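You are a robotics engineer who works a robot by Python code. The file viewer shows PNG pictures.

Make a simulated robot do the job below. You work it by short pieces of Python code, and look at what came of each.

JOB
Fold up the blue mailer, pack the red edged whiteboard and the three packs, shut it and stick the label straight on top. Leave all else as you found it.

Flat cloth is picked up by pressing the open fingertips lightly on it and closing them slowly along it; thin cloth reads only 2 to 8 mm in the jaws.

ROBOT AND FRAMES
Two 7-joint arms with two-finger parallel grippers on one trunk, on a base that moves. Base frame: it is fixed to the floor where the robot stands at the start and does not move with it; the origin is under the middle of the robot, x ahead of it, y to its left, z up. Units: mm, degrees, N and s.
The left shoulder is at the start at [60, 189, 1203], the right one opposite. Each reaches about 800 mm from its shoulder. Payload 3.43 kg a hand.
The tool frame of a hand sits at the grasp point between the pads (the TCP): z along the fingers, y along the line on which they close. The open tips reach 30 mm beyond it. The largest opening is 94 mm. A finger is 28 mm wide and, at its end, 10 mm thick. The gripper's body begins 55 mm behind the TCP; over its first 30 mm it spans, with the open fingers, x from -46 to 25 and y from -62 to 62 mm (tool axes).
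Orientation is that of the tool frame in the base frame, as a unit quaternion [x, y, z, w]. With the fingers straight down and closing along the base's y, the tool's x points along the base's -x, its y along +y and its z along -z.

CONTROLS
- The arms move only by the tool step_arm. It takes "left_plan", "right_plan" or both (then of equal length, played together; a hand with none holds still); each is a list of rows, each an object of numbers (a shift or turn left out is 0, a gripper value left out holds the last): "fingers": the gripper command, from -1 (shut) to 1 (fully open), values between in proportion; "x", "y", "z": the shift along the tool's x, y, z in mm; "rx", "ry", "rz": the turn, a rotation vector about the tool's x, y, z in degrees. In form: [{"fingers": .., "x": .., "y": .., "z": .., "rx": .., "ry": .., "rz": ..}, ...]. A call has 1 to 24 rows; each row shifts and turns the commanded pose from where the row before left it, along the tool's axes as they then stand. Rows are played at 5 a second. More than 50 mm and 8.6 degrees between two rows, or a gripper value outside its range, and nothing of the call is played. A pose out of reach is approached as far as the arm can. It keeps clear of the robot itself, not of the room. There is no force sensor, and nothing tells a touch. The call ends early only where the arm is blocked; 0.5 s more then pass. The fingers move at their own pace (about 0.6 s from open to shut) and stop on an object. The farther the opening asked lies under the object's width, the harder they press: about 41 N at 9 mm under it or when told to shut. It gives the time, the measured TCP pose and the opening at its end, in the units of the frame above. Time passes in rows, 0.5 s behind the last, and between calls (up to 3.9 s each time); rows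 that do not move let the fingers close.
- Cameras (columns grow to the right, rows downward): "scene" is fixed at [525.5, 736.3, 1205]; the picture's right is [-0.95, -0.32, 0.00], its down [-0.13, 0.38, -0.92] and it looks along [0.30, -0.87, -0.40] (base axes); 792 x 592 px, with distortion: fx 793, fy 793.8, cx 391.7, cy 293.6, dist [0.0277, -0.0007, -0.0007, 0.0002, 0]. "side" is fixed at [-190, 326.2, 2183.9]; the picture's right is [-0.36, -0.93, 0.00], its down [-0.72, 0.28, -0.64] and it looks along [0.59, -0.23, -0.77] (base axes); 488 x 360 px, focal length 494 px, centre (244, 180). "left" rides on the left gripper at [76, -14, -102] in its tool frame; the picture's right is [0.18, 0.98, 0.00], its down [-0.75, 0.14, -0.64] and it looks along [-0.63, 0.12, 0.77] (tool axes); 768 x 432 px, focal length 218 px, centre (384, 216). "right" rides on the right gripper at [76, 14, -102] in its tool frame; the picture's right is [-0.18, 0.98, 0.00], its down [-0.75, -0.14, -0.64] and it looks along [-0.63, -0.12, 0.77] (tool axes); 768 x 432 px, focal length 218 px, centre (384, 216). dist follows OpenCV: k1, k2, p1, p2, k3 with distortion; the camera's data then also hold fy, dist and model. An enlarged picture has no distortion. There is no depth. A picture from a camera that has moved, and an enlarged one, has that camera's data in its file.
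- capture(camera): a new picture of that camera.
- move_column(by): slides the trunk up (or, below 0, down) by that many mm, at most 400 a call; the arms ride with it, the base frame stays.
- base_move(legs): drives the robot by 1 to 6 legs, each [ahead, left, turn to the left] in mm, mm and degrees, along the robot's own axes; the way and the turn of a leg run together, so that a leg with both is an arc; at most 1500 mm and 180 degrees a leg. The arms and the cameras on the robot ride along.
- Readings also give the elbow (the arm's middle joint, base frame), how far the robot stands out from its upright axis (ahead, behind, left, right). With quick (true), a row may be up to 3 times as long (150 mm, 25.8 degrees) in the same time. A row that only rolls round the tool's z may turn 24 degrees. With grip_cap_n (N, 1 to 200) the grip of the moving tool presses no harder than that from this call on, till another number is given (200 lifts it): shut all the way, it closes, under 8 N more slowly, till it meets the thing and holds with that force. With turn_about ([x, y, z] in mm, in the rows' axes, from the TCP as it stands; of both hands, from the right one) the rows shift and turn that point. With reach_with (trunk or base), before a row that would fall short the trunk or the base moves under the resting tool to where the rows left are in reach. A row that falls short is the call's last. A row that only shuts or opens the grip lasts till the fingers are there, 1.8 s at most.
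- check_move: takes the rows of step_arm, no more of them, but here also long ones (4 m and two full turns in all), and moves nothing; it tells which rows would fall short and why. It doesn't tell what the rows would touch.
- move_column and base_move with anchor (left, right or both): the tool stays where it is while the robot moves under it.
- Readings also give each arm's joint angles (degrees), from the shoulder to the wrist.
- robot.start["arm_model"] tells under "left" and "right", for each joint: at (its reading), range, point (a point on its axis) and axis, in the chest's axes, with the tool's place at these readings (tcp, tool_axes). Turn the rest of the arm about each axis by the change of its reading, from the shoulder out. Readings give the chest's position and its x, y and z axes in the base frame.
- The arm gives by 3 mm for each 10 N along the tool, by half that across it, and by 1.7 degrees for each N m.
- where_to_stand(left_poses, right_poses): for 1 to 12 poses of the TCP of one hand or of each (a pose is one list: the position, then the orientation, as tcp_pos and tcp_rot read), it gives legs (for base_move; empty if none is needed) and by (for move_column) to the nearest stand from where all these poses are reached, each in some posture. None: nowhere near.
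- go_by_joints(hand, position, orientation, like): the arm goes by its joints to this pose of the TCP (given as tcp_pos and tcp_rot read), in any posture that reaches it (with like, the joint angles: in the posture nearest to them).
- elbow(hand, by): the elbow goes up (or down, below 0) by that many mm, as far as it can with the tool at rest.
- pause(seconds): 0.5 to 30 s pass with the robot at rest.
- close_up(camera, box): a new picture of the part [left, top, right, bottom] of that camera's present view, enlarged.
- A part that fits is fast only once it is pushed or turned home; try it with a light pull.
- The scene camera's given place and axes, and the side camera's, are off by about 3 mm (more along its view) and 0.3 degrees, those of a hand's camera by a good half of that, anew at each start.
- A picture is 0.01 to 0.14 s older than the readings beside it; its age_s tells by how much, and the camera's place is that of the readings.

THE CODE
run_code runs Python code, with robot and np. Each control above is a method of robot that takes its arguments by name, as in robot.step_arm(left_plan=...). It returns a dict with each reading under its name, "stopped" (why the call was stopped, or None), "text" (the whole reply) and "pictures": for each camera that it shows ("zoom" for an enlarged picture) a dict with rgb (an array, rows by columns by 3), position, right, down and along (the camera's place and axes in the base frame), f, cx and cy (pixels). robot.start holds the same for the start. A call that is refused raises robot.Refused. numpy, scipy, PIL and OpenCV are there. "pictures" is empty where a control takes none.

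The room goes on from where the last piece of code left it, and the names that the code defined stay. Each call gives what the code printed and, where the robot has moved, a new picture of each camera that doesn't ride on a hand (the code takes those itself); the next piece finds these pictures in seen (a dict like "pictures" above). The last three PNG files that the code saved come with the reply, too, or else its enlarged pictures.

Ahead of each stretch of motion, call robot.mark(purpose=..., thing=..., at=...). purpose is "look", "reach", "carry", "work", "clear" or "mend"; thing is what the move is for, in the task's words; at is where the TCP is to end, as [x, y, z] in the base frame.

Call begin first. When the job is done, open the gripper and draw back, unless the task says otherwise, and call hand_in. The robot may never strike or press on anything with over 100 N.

Request:
begin()

```text
The code runs in /workdir/runs/start0.
time_s: 0.0
left_tcp_pos: [453.1, 169.5, 1000.1]
left_tcp_rot: [0.0, 1.0, 0.0, -0.001]
left_grip_width: 94.1
left_joint angles: [-2.9, 29.1, 20.8, 98.6, 0.0, 31.5, 2.9]
left_elbow: [282.5, 178.1, 1418.9]
right_tcp_pos: [316.0, -154.1, 972.8]
right_tcp_rot: [0.0, 1.0, 0.0, -0.001]
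right_grip_width: 94.0
right_joint angles: [-8.0, 16.1, 29.6, 125.9, 0.0, 8.3, 8.0]
right_elbow: [237.2, -164.0, 1441.9]
trunk travel left (down, up): [-775.0, 215.0]
robot x, y, heading: [-0.9, -0.3, 0.1]
stands out: [499.0, 230.0, 258.0, 263.0]
chest position: [3.2, 0.3, 1202.3]
chest axes: [[1.0, 0.0, -0.0016], [0.0, 1.0, -0.0001], [0.0016, 0.0001, 1.0]]
at 0 s; pictures: scene, side
```

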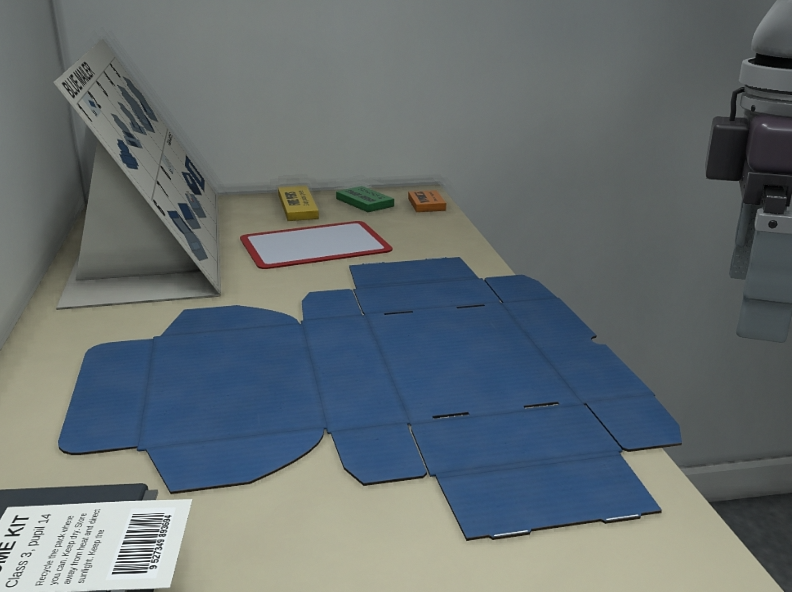

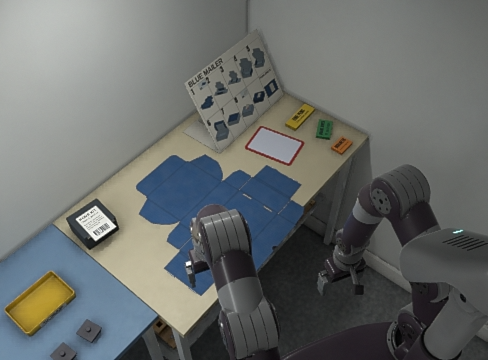

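```python
from PIL import Image
import json
print(robot.start.keys())
print(json.dumps(robot.start['arm_model'])[:3000])
def save(p,name):
    Image.fromarray(np.asarray(p['rgb']).astype('uint8')).save(name)
r=robot.close_up(camera='side',box=[175,20,295,160])
save(r['pictures']['zoom'],'z1.png')
print({k:v for k,v in r['pictures']['zoom'].items() if k!='rgb'}, r['pictures']['zoom']['rgb'].shape)
r=robot.capture(camera='left'); save(r['pictures']['left'],'l.png')
r=robot.capture(camera='right'); save(r['pictures']['right'],'r.png')
print(r['text'])
```

```text
dict_keys(['stopped', 'text', 'time_s', 'left_tcp_pos', 'left_tcp_rot', 'left_grip_width', 'left_joint angles', 'left_elbow', 'right_tcp_pos', 'right_tcp_rot', 'right_grip_width', 'right_joint angles', 'right_elbow', 'trunk travel left (down, up)', 'robot x, y, heading', 'stands out', 'chest position', 'chest axes', 'pictures', 'arm_model'])
{"left": {"at": [-2.87, 29.12, 20.76, 98.56, -0.01, 31.54, 2.87], "range": [[-129.0, 129.0], [-18.0, 155.0], [-26.0, 95.0], [2.0, 147.0], [-164.0, 164.0], [-115.0, 55.0], [-172.0, 172.0]], "point": [[58.3, 188.8, -99.5], [58.1, 188.8, 0.5], [135.1, 184.9, 139.3], [278.5, 177.7, 215.3], [353.4, 173.9, 159.8], [449.8, 169.1, 3.3], [449.9, 169.1, -66.7]], "axis": [[-0.0016, -0.0001, 1.0], [0.0501, 0.9987, 0.0001], [0.0501, 0.9987, 0.0001], [0.0501, 0.9987, 0.0001], [-0.5241, 0.0262, 0.8513], [0.0502, 0.9987, 0.0002], [-0.002, -0.0001, 1.0]], "slides": [false, false, false, false, false, false, false], "tcp": [450.2, 169.1, -201.7], "tool_axes": [[-1.0, 0.0, -0.002], [0.0, 1.0, 0.0001], [0.002, 0.0001, -1.0]]}, "right": {"at": [-7.96, 16.09, 29.64, 125.92, -0.03, 8.32, 7.98], "range": [[-129.0, 129.0], [-18.0, 155.0], [-26.0, 95.0], [2.0, 147.0], [-164.0, 164.0], [-115.0, 55.0], [-172.0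, 172.0]], "point": [[58.3, -188.9, -99.5], [58.1, -188.9, 0.5], [101.5, -182.8, 153.1], [237.9, -163.7, 239.3], [284.4, -157.2, 158.8], [311.2, -153.5, -23.2], [311.3, -153.5, -93.2]], "axis": [[0.0016, 0.0001, -1.0], [-0.1385, 0.9904, -0.0002], [-0.1385, 0.9904, -0.0002], [-0.1385, 0.9904, -0.0002], [0.1454, 0.0202, -0.9892], [-0.139, 0.9903, -0.0002], [0.0021, 0.0001, -1.0]], "slides": [false, false, false, false, false, false, false], "tcp": [311.6, -153.5, -228.2], "tool_axes": [[-1.0, -0.0001, -0.0021], [-0.0001, 1.0, 0.0001], [0.0021, 0.0001, -1.0]]}}
{'position': array([-190. ,  326.2, 2183.9]), 'right': array([-0.3626, -0.9319,  0.    ]), 'down': array([-0.718 ,  0.2794, -0.6376]), 'along': array([ 0.5942, -0.2312, -0.7704]), 'f': 1271.7, 'cx': 267.1, 'cy': 411.4, 'age_s': 0.024} (360, 488, 3)
taken
at 0 s; pictures: z1.png, l.png, r.png
```

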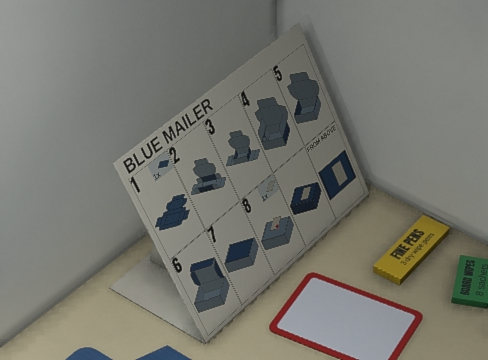

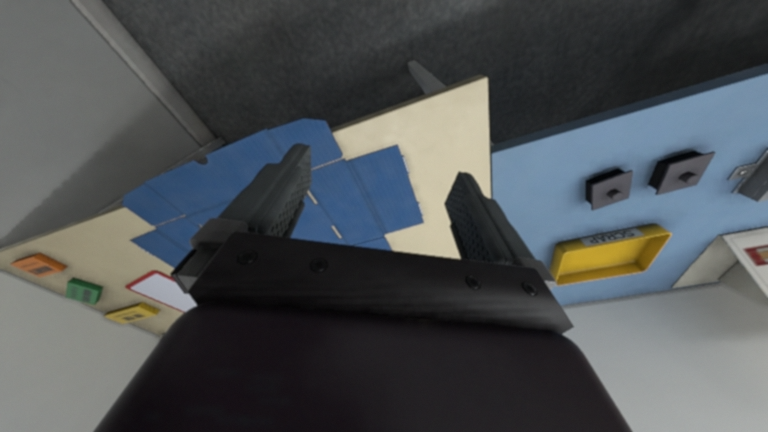

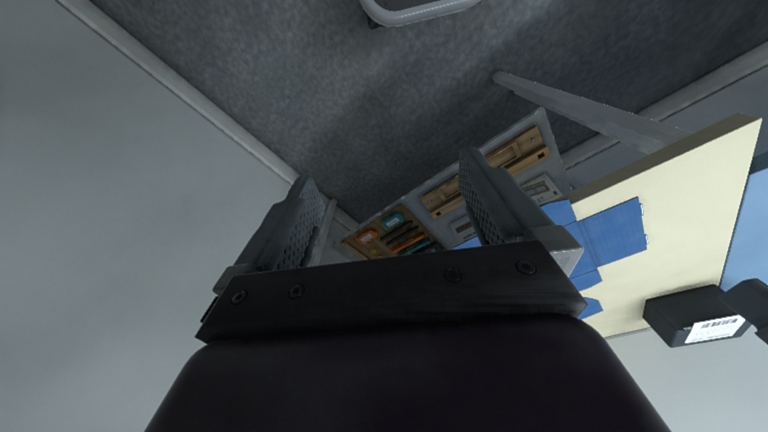

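```python
import cv2
def zoom(cam,box,name=None,scale=None):
    r=robot.close_up(camera=cam,box=box); p=r['pictures']['zoom']
    if name:
        im=Image.fromarray(np.asarray(p['rgb']).astype('uint8'))
        if scale: im=im.resize((int(im.width*scale),int(im.height*scale)),Image.LANCZOS)
        im.save(name)
    return p
a=zoom('side',[182,50,242,115],'z1.png',2)
b=zoom('side',[222,30,287,100],'z2.png',2)
c=zoom('side',[200,85,270,150],'z3.png',2)
```

```text
at 0 s; pictures: z1.png, z2.png, z3.png
```

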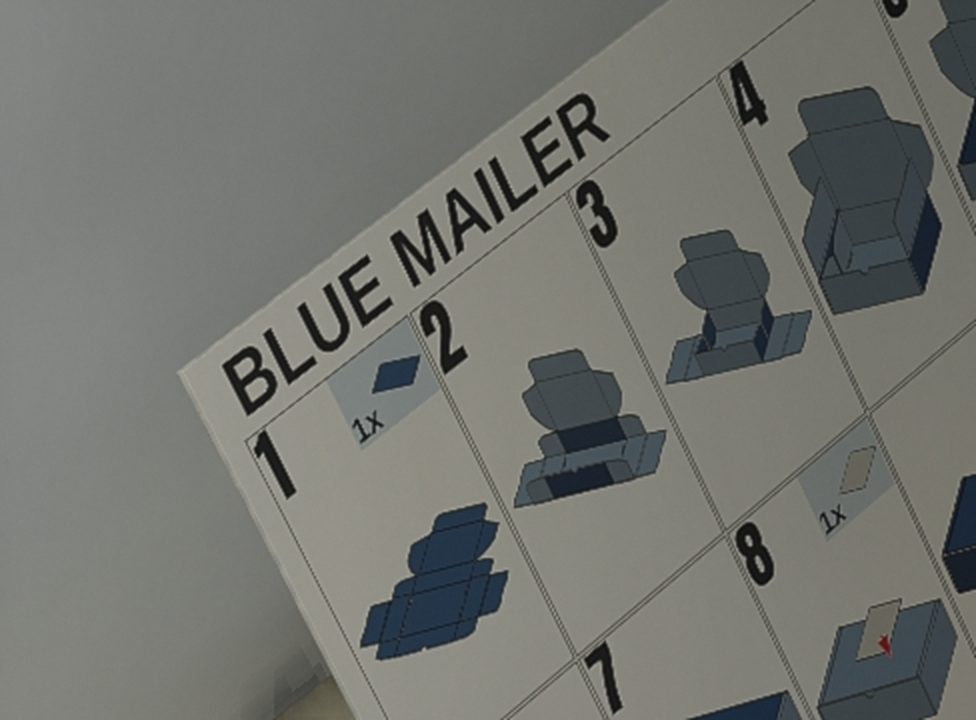

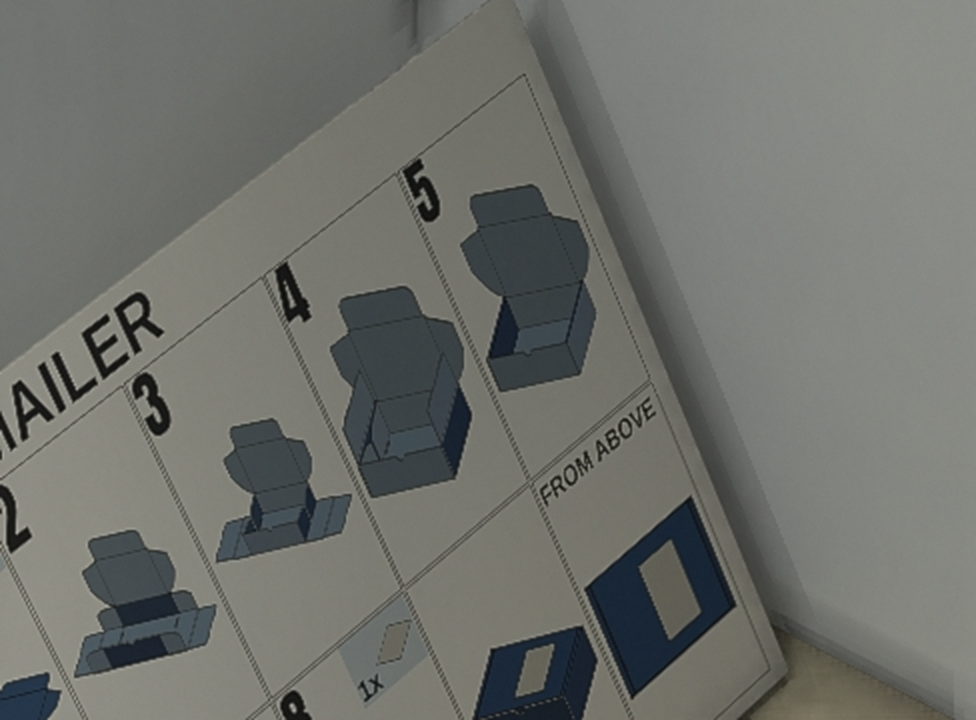

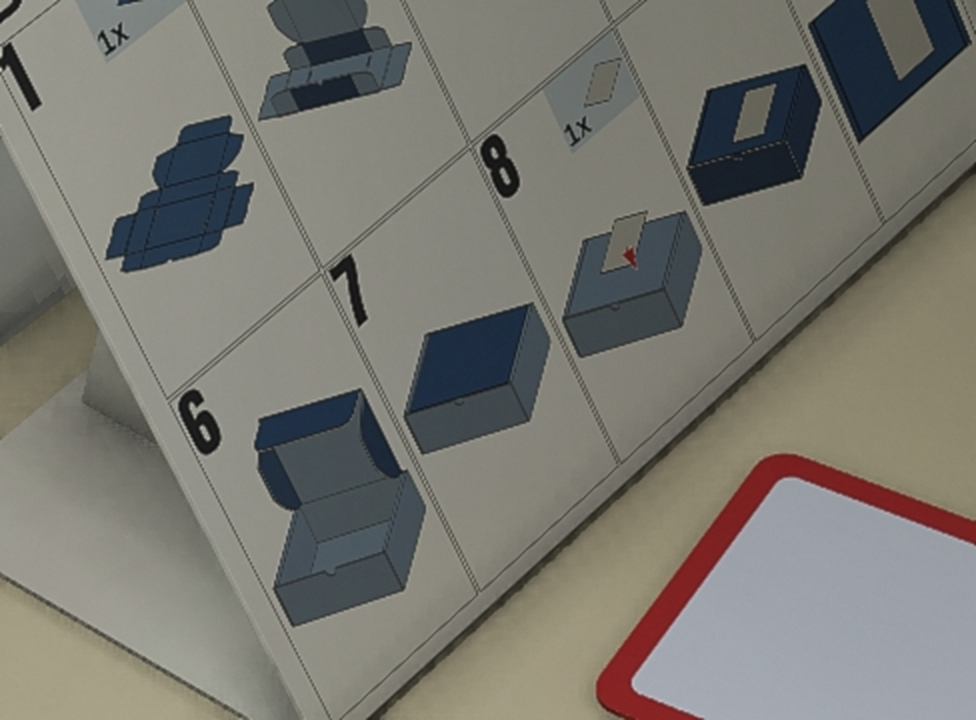

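```python
a=zoom('scene',[50,30,230,180],'z1.png',1.5)
b=zoom('scene',[100,130,240,290],'z2.png',1.5)
c=zoom('side',[55,185,135,260],'z3.png',2)
```

```text
at 0 s; pictures: z1.png, z2.png, z3.png
```

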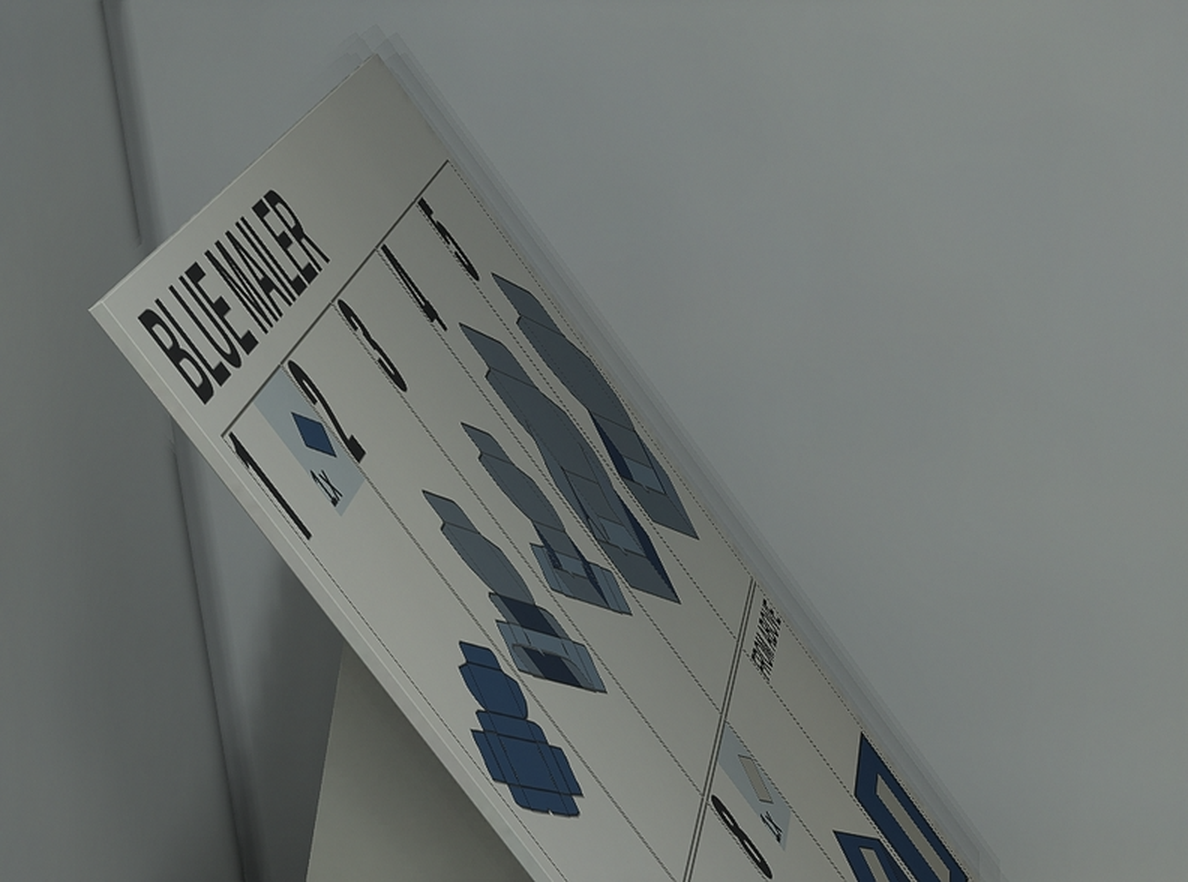

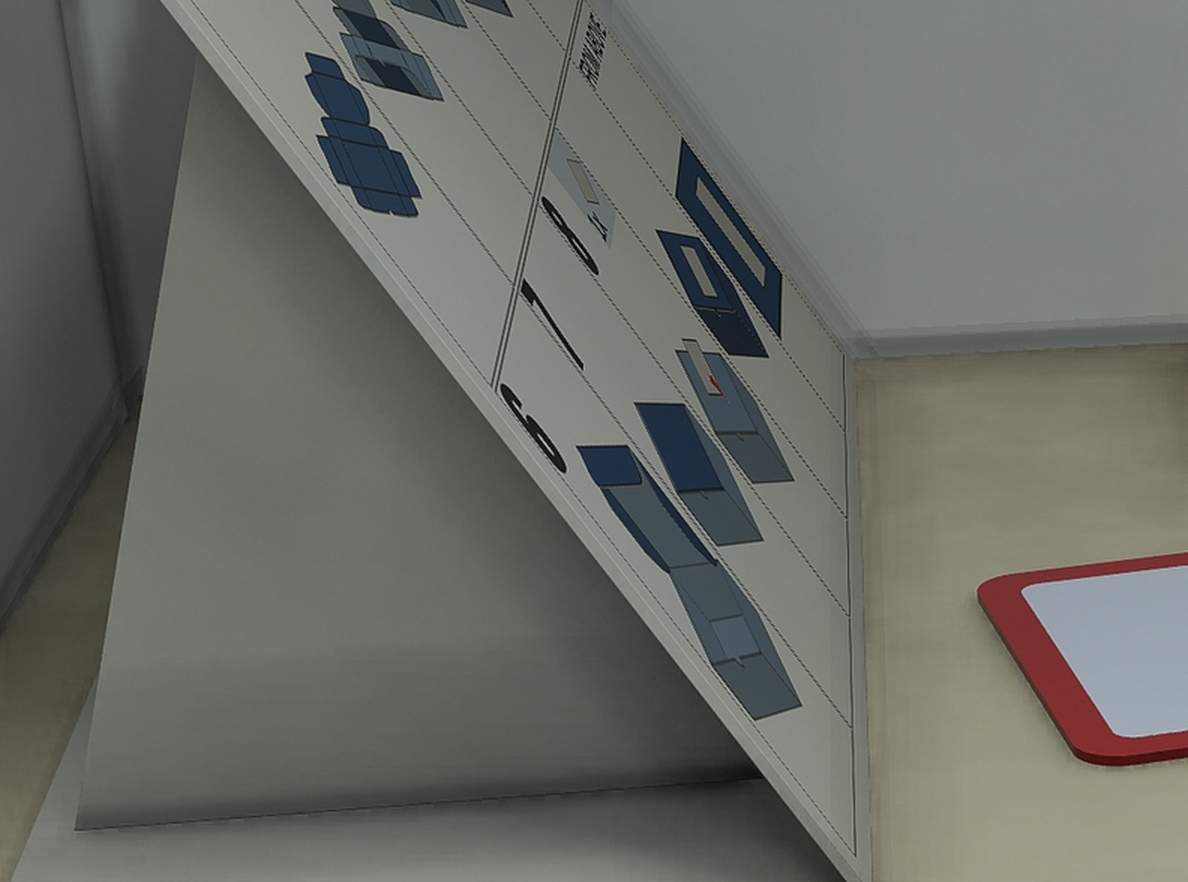

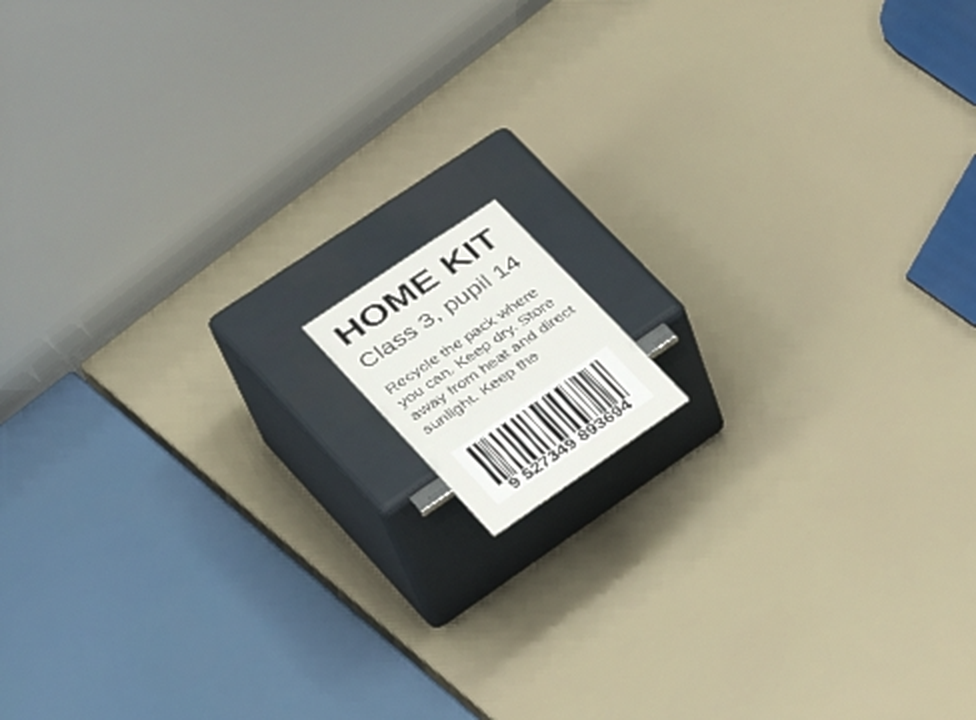

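```python
for k in ['scene','side']:
    print(k,{kk:v for kk,v in robot.start['pictures'][k].items() if kk!='rgb'})
zs=zoom('side',[125,140,315,305],'z1.png',2)
zc1=zoom('scene',[380,240,700,560],'z2.png',1.5)
zc2=zoom('scene',[40,260,440,520],'z3.png',1.5)
```

```text
scene {'position': array([ 525.5,  736.3, 1205. ]), 'right': array([-0.9463, -0.3234,  0.    ]), 'down': array([-0.1294,  0.3787, -0.9164]), 'along': array([ 0.2963, -0.8672, -0.4002]), 'f': 793.0, 'cx': 391.7, 'cy': 293.6, 'fy': 793.8, 'dist': array([ 0.0277, -0.0007, -0.0007,  0.0002,  0.    ]), 'model': 'radial', 'age_s': 0.036}
side {'position': array([-190. ,  326.2, 2183.9]), 'right': array([-0.3626, -0.9319,  0.    ]), 'down': array([-0.718 ,  0.2794, -0.6376]), 'along': array([ 0.5942, -0.2312, -0.7704]), 'f': 494.5, 'cx': 244.0, 'cy': 180.0, 'age_s': 0.024}
at 0 s; pictures: z1.png, z2.png, z3.png
```

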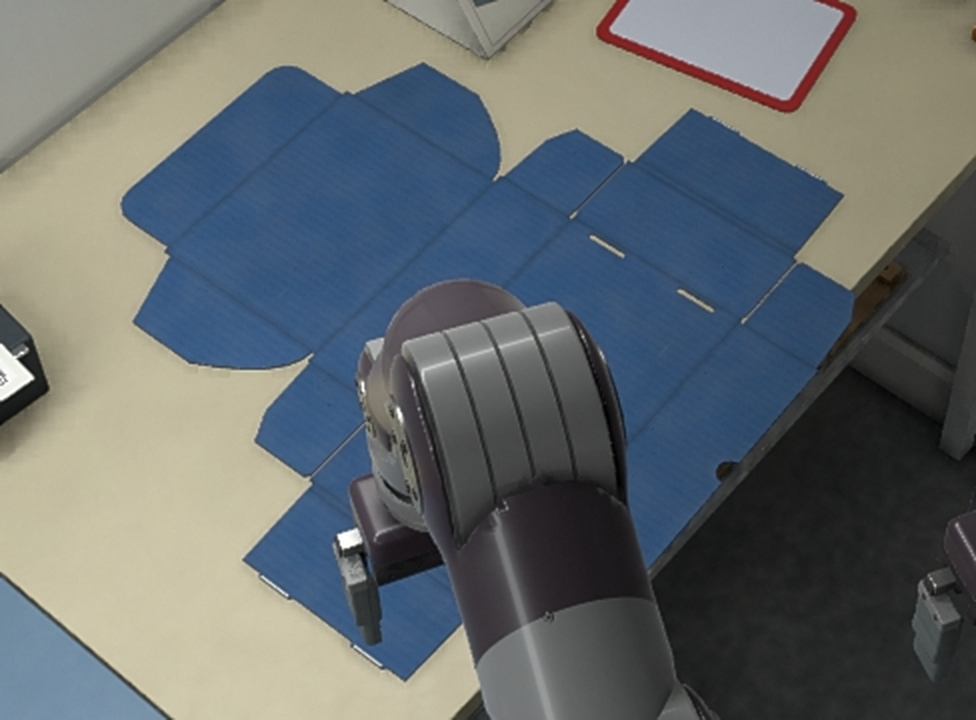

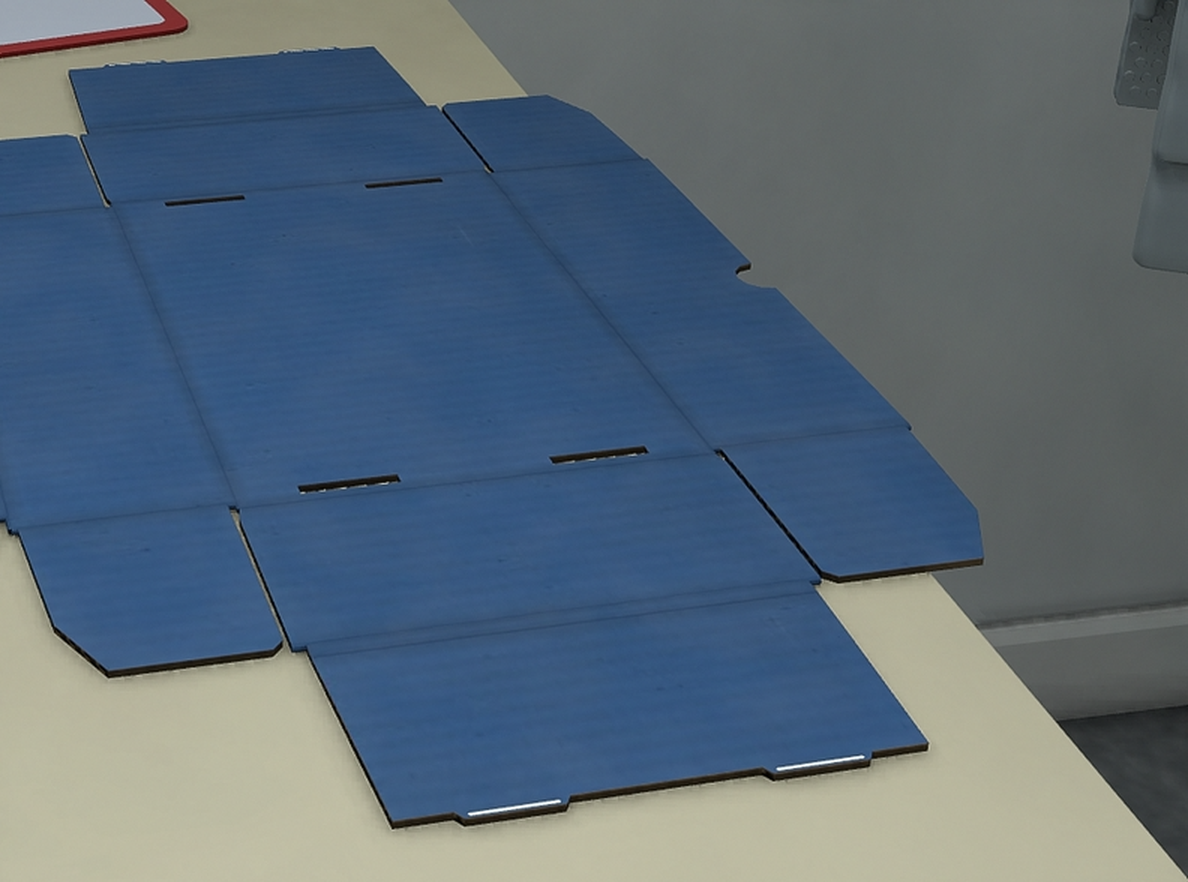

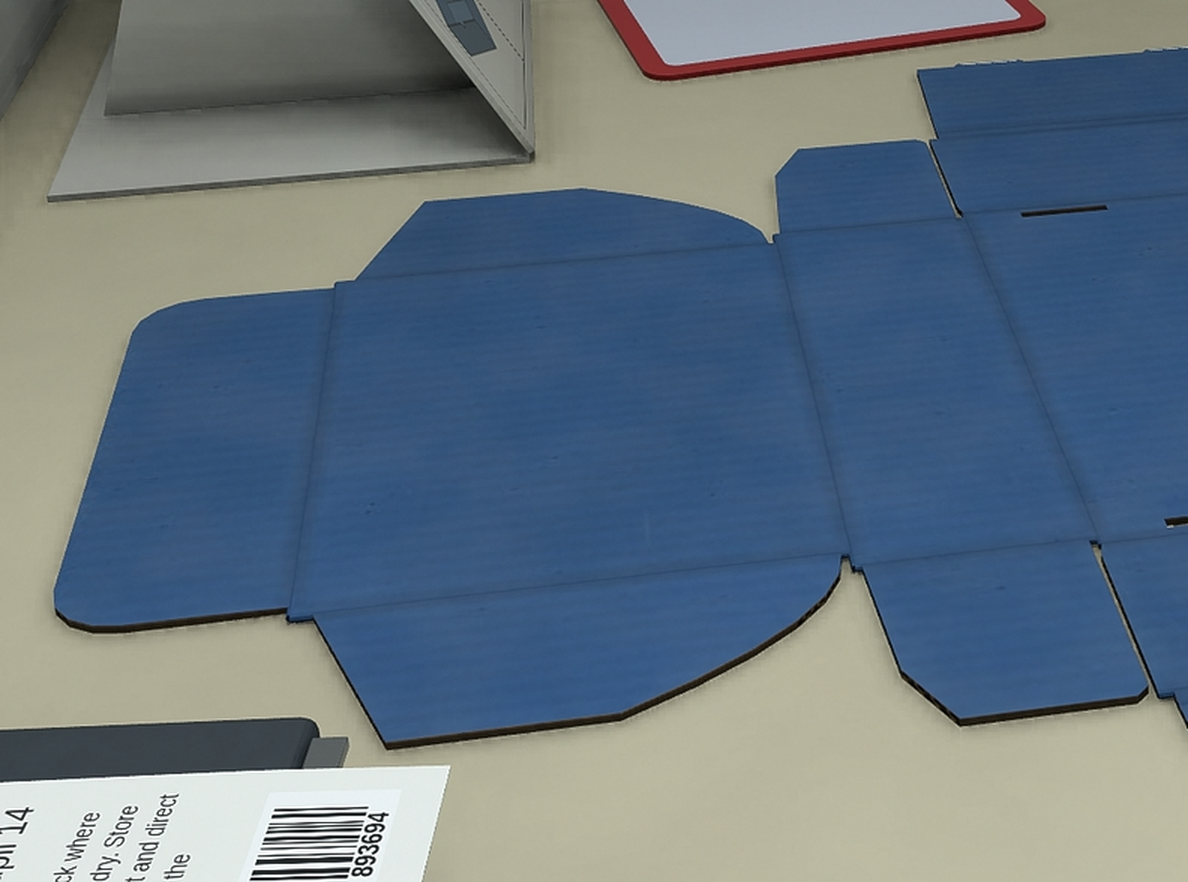

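```python
def ray(p,u,v):
    if 'dist' in p and p.get('dist') is not None and np.any(np.array(p['dist'])!=0):
        K=np.array([[p['f'],0,p['cx']],[0,p.get('fy',p['f']),p['cy']],[0,0,1]])
        x,y=cv2.undistortPoints(np.array([[[u,v]]],float),K,np.array(p['dist'],float))[0,0]
    else:
        x=(u-p['cx'])/p['f']; y=(v-p['cy'])/p.get('fy',p['f'])
    d=x*np.array(p['right'])+y*np.array(p['down'])+np.array(p['along'])
    return np.array(p['position'],float),d/np.linalg.norm(d)
def proj(p,X):
    X=np.asarray(X,float); D=X-np.array(p['position'])
    z=D@np.array(p['along']); x=D@np.array(p['right'])/z; y=D@np.array(p['down'])/z
    if 'dist' in p and p.get('dist') is not None:
        k1,k2,p1,p2,k3=p['dist']; r2=x*x+y*y; g=1+k1*r2+k2*r2**2+k3*r2**3
        x,y=x*g+2*p1*x*y+p2*(r2+2*x*x), y*g+p1*(r2+2*y*y)+2*p2*x*y
    return np.stack([p['cx']+p['f']*x,p['cy']+p.get('fy',p['f'])*y],-1)
def tri(*obs):
    A=np.zeros((3,3));b=np.zeros(3);R=[]
    for p,u,v in obs:
        o,d=ray(p,u,v);M=np.eye(3)-np.outer(d,d);A+=M;b+=M@o;R.append((o,M))
    X=np.linalg.solve(A,b)
    return X.round(1),[round(float(np.linalg.norm(M@(X-o))),1) for o,M in R]
def onz(p,u,v,z):
    o,d=ray(p,u,v);return (o+d*(z-o[2])/d[2]).round(1)
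def S(u,v,s): return ((u+.5)/s-.5,(v+.5)/s-.5)
pairs=[((zs,*S(244,560,2)),(zc1,*S(392,822,1.5))),
((zs,*S(405,679,2)),(zc1,*S(928,743,1.5))),
((zs,*S(691,109,2)),(zc1,*S(69,70,1.5))),
((zs,*S(844,195,2)),(zc1,*S(375,47,1.5))),
((zs,*S(134,321,2)),(zc2,*S(387,742,1.5))),
((zs,*S(423,63,2)),(zc2,*S(425,202,1.5))),
((zs,*S(255,440,2)),(zc2,*S(959,718,1.5))),
((zs,*S(577,129,2)),(zc2,*S(798,150,1.5)))]
for a,b in pairs: print(tri(a,b))
```

```text
(array([625.1, 279.2, 807.2]), [1.9, 1.9])
(array([491.8, 201. , 809.6]), [3.1, 3.1])
(array([ 903.5, -188.6,  812.2]), [1.7, 1.7])
(array([ 770.5, -268.2,  812.5]), [2.5, 2.5])
(array([861.6, 302.5, 807.4]), [1.8, 1.8])
(array([1037.3,    5.5,  810.9]), [1.5, 1.5])
(array([719.7, 244.2, 808.6]), [2.1, 2.1])
(array([918.8, -91.2, 810.6]), [1.8, 1.8])
at 0 s; pictures: none, as the robot has not moved
```

```python
def ortho(p,z,c,ang,w,h,res=1.0):
    # image: right = -v axis , up = +u axis ; u at angle ang from base x
    a=np.radians(ang);U=np.array([np.cos(a),np.sin(a),0]);V=np.array([-np.sin(a),np.cos(a),0])
    jj,ii=np.meshgrid(np.arange(int(w/res)),np.arange(int(h/res)))
    P=np.array([c[0],c[1],z])+((h/2-ii*res)[...,None])*U+((w/2-jj*res)[...,None])*V
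    q=proj(p,P.reshape(-1,3)).reshape(P.shape[0],P.shape[1],2).astype('float32')
    return cv2.remap(np.asarray(p['rgb']).astype('uint8'),q[...,0],q[...,1],cv2.INTER_CUBIC)
zbig=zoom('side',[40,40,380,340])
o1=ortho(zbig,810,(820,0),30.5,1500,900,1.25)
o2=ortho(robot.start['pictures']['scene'],810,(820,0),30.5,1500,900,1.25)
Image.fromarray(o1).save('z1.png');Image.fromarray(o2).save('z2.png')
```

```text
at 0 s; pictures: z1.png, z2.png
```

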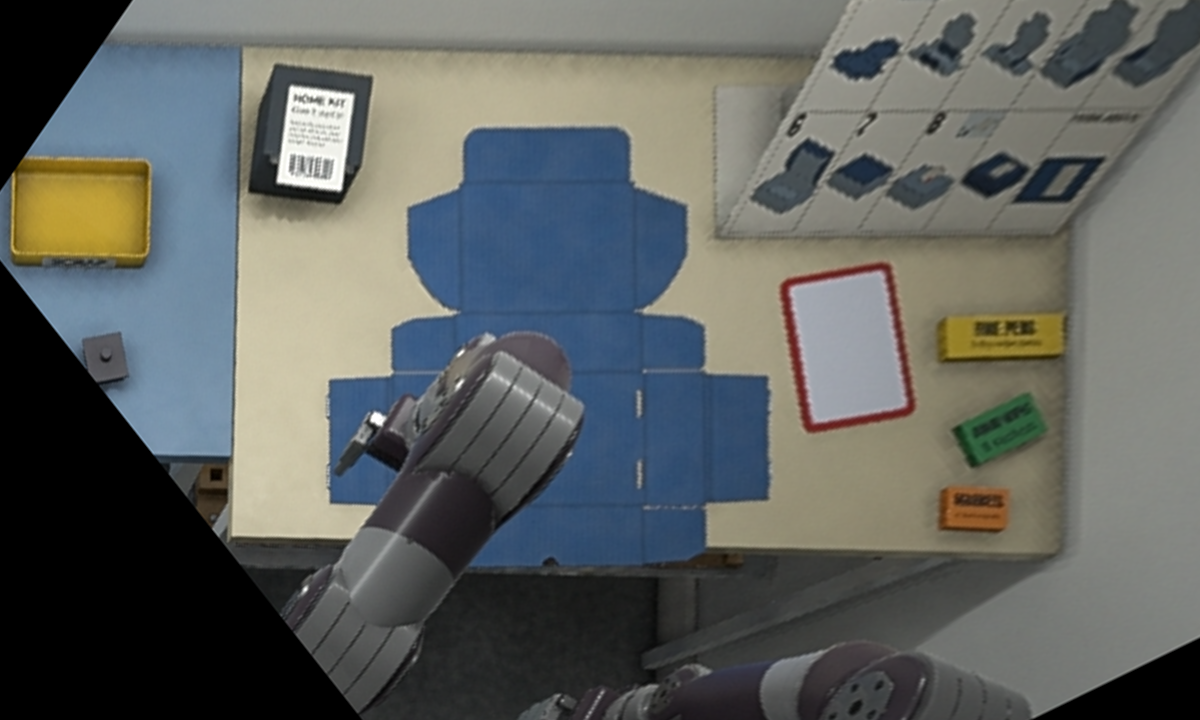

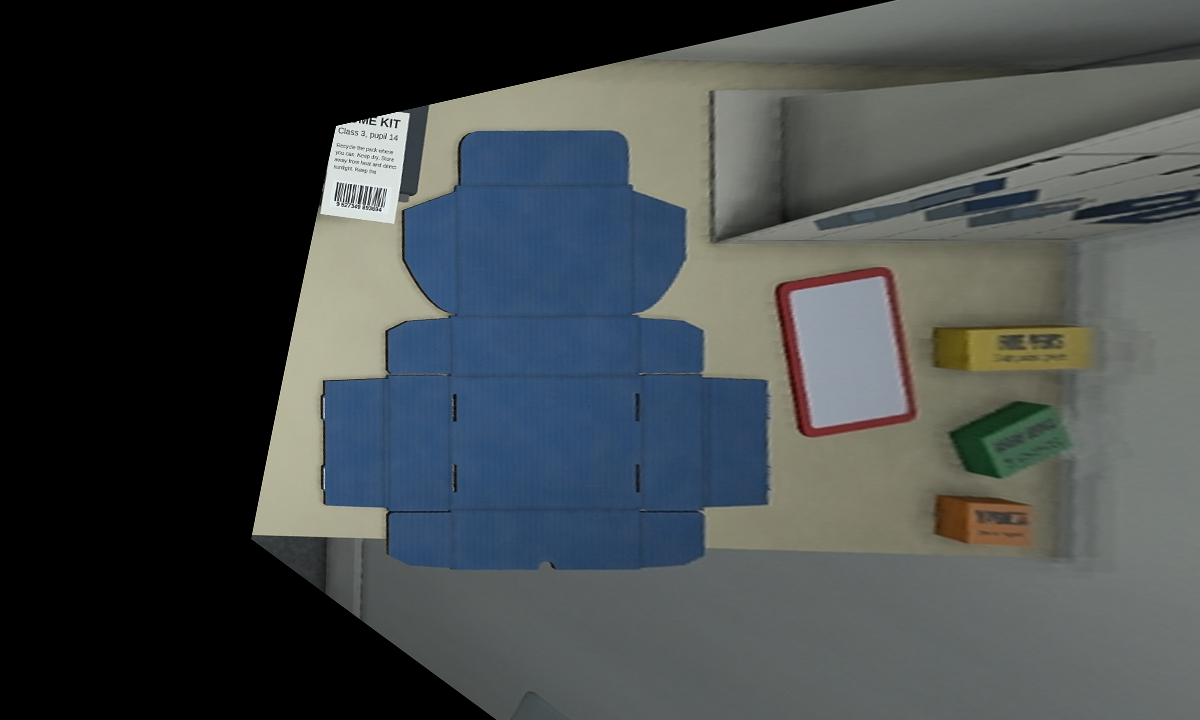

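```python
def frame(c,ang):
    a=np.radians(ang);return np.array([c[0],c[1],0.]),np.array([np.cos(a),np.sin(a),0]),np.array([-np.sin(a),np.cos(a),0])
def ortho_hi(cam,z,c,ang,u0,u1,v0,v1,res,tiles=(2,2),grid=None):
    O,U,V=frame(c,ang)
    base=robot.capture(camera=cam)['pictures'][cam]; Hh,Ww=base['rgb'].shape[:2]
    nh,nw=int((u1-u0)/res),int((v1-v0)/res)
    jj,ii=np.meshgrid(np.arange(nw),np.arange(nh))
    P=O+np.array([0,0,z])+(u1-ii*res)[...,None]*U+(v1-jj*res)[...,None]*V
    out=np.zeros((nh,nw,3),'uint8')
    for I in np.array_split(np.arange(nh),tiles[0]):
        for J in np.array_split(np.arange(nw),tiles[1]):
            Pt=P[I[0]:I[-1]+1,J[0]:J[-1]+1]
            q=proj(base,Pt[::5,::5].reshape(-1,3))
            b=[max(0,q[:,0].min()-4),max(0,q[:,1].min()-4),min(Ww,q[:,0].max()+4),min(Hh,q[:,1].max()+4)]
            if b[2]-b[0]<8 or b[3]-b[1]<8: continue
            zp=zoom(cam,[int(x) for x in b])
            q=proj(zp,Pt.reshape(-1,3)).reshape(Pt.shape[0],Pt.shape[1],2).astype('float32')
            out[I[0]:I[-1]+1,J[0]:J[-1]+1]=cv2.remap(np.asarray(zp['rgb']).astype('uint8'),q[...,0],q[...,1],cv2.INTER_CUBIC)
    if grid:
        for u in np.arange(np.ceil(u0/grid)*grid,u1,grid):
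            y=int(round((u1-u)/res)); cv2.line(out,(0,y),(8,y),(255,0,0),1); cv2.putText(out,str(int(u)),(10,y+4),0,0.4,(255,0,0),1)
        for v in np.arange(np.ceil(v0/grid)*grid,v1,grid):
            x=int(round((v1-v)/res)); cv2.line(out,(x,0),(x,8),(255,0,0),1); cv2.putText(out,str(int(v)),(x-10,20),0,0.4,(255,0,0),1)
    return out
C0=(696.3,4.9);A0=30.5
o=ortho_hi('scene',810,C0,A0,-180,420,-300,300,0.5,(4,3),50)
o_=np.clip((o.astype(float))*1.5,0,255).astype('uint8')
Image.fromarray(o_).save('z1.png')
o=ortho_hi('side',810,C0,A0,-180,420,-300,300,0.5,(3,3),50)
o_=np.clip((o.astype(float))*1.3,0,255).astype('uint8')
Image.fromarray(o_).save('z2.png')
o=ortho_hi('left',810,C0,A0,-180,420,-300,300,0.5,(3,3),50)
Image.fromarray(o).save('z3.png')
```

```text
at 0 s; pictures: z1.png, z2.png, z3.png
```

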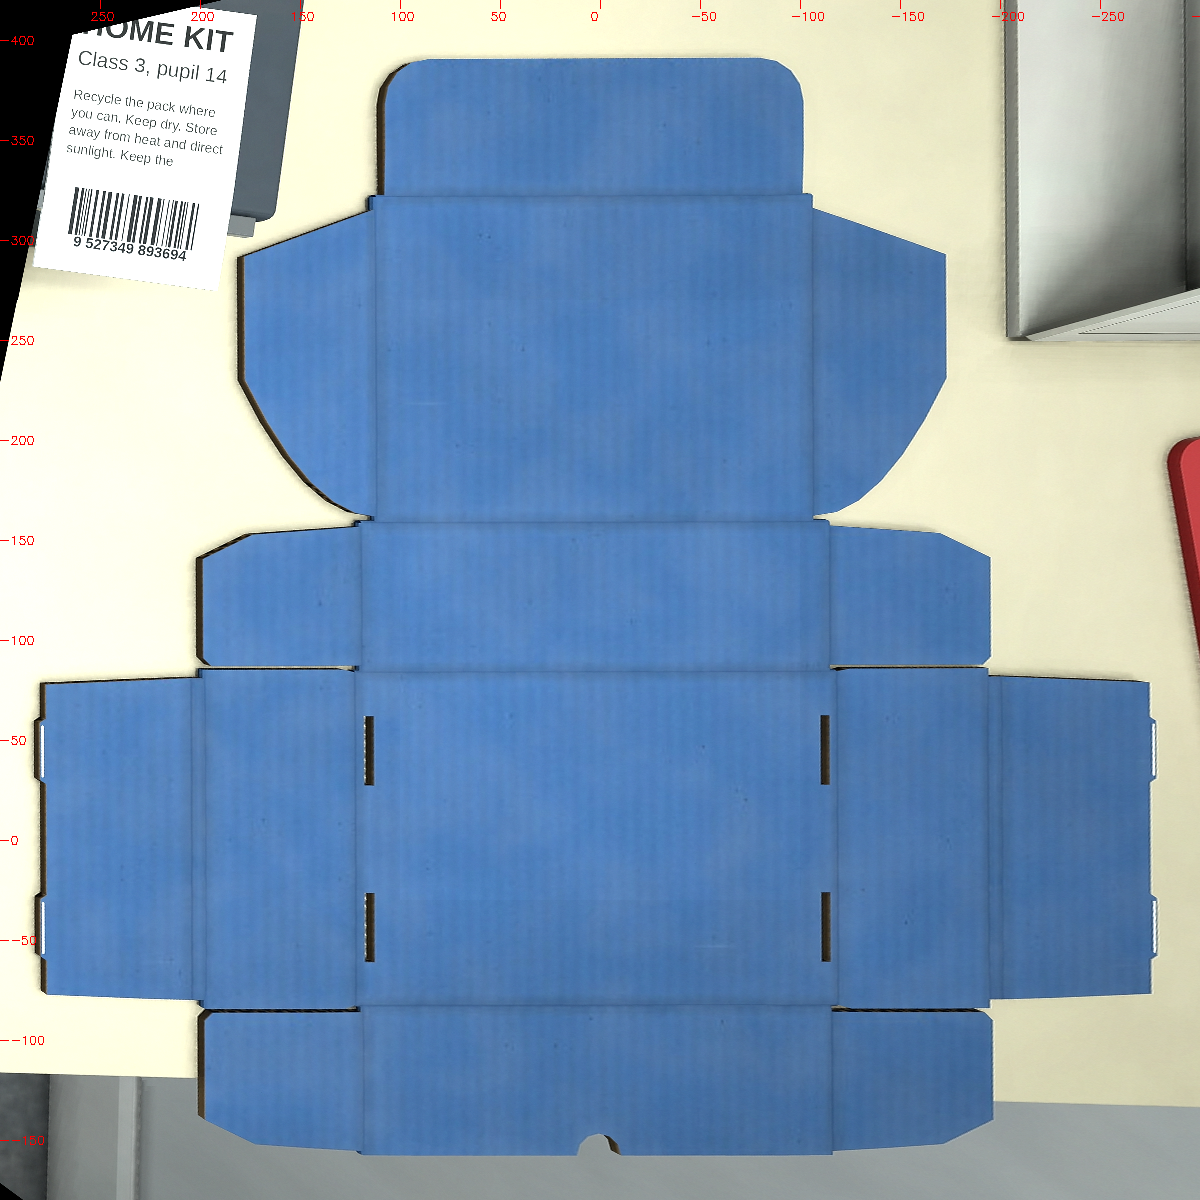

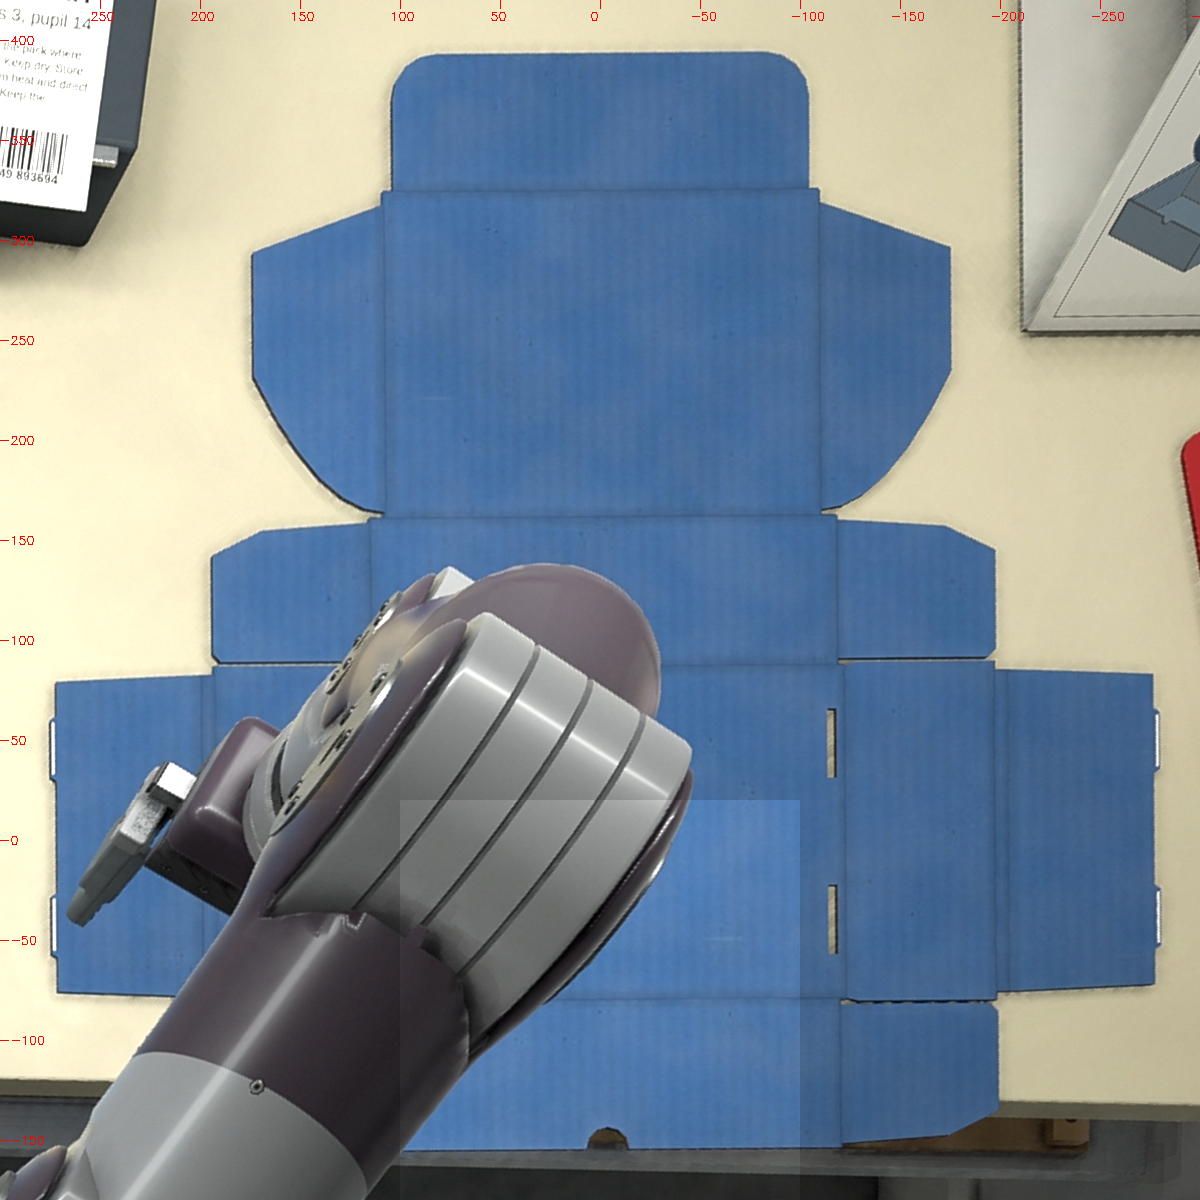

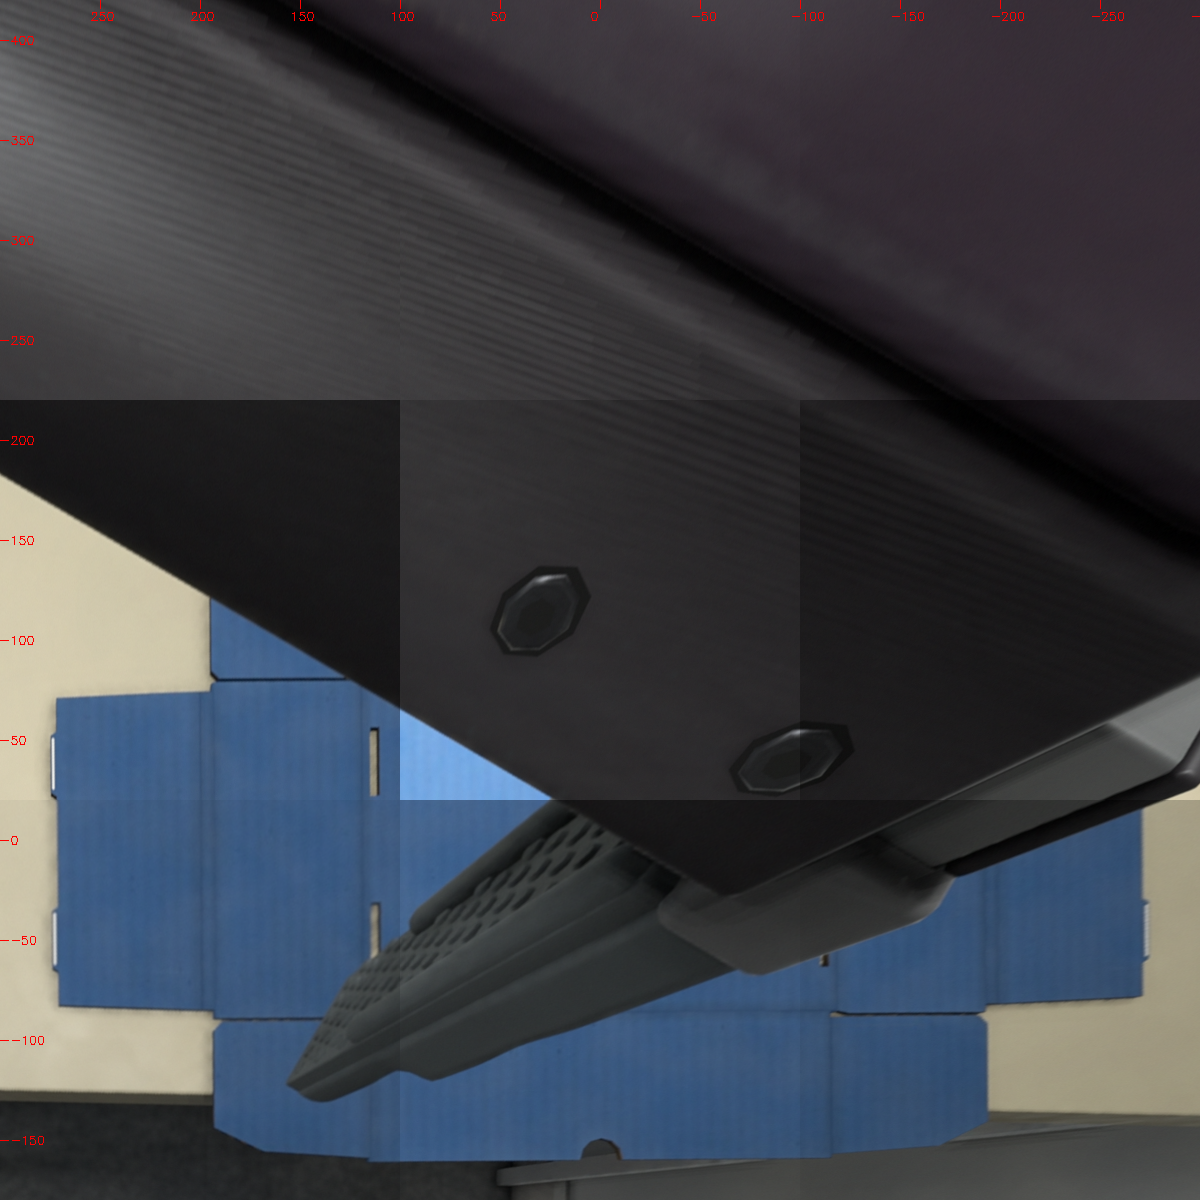

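```python
a=zoom('scene',[690,150,792,350],'z1.png',1.5)
b=zoom('right',[400,120,600,280],'z2.png',1.5)
c=zoom('right',[300,0,768,330],'z3.png',1.5)
```

```text
at 0 s; pictures: z1.png, z2.png, z3.png
```

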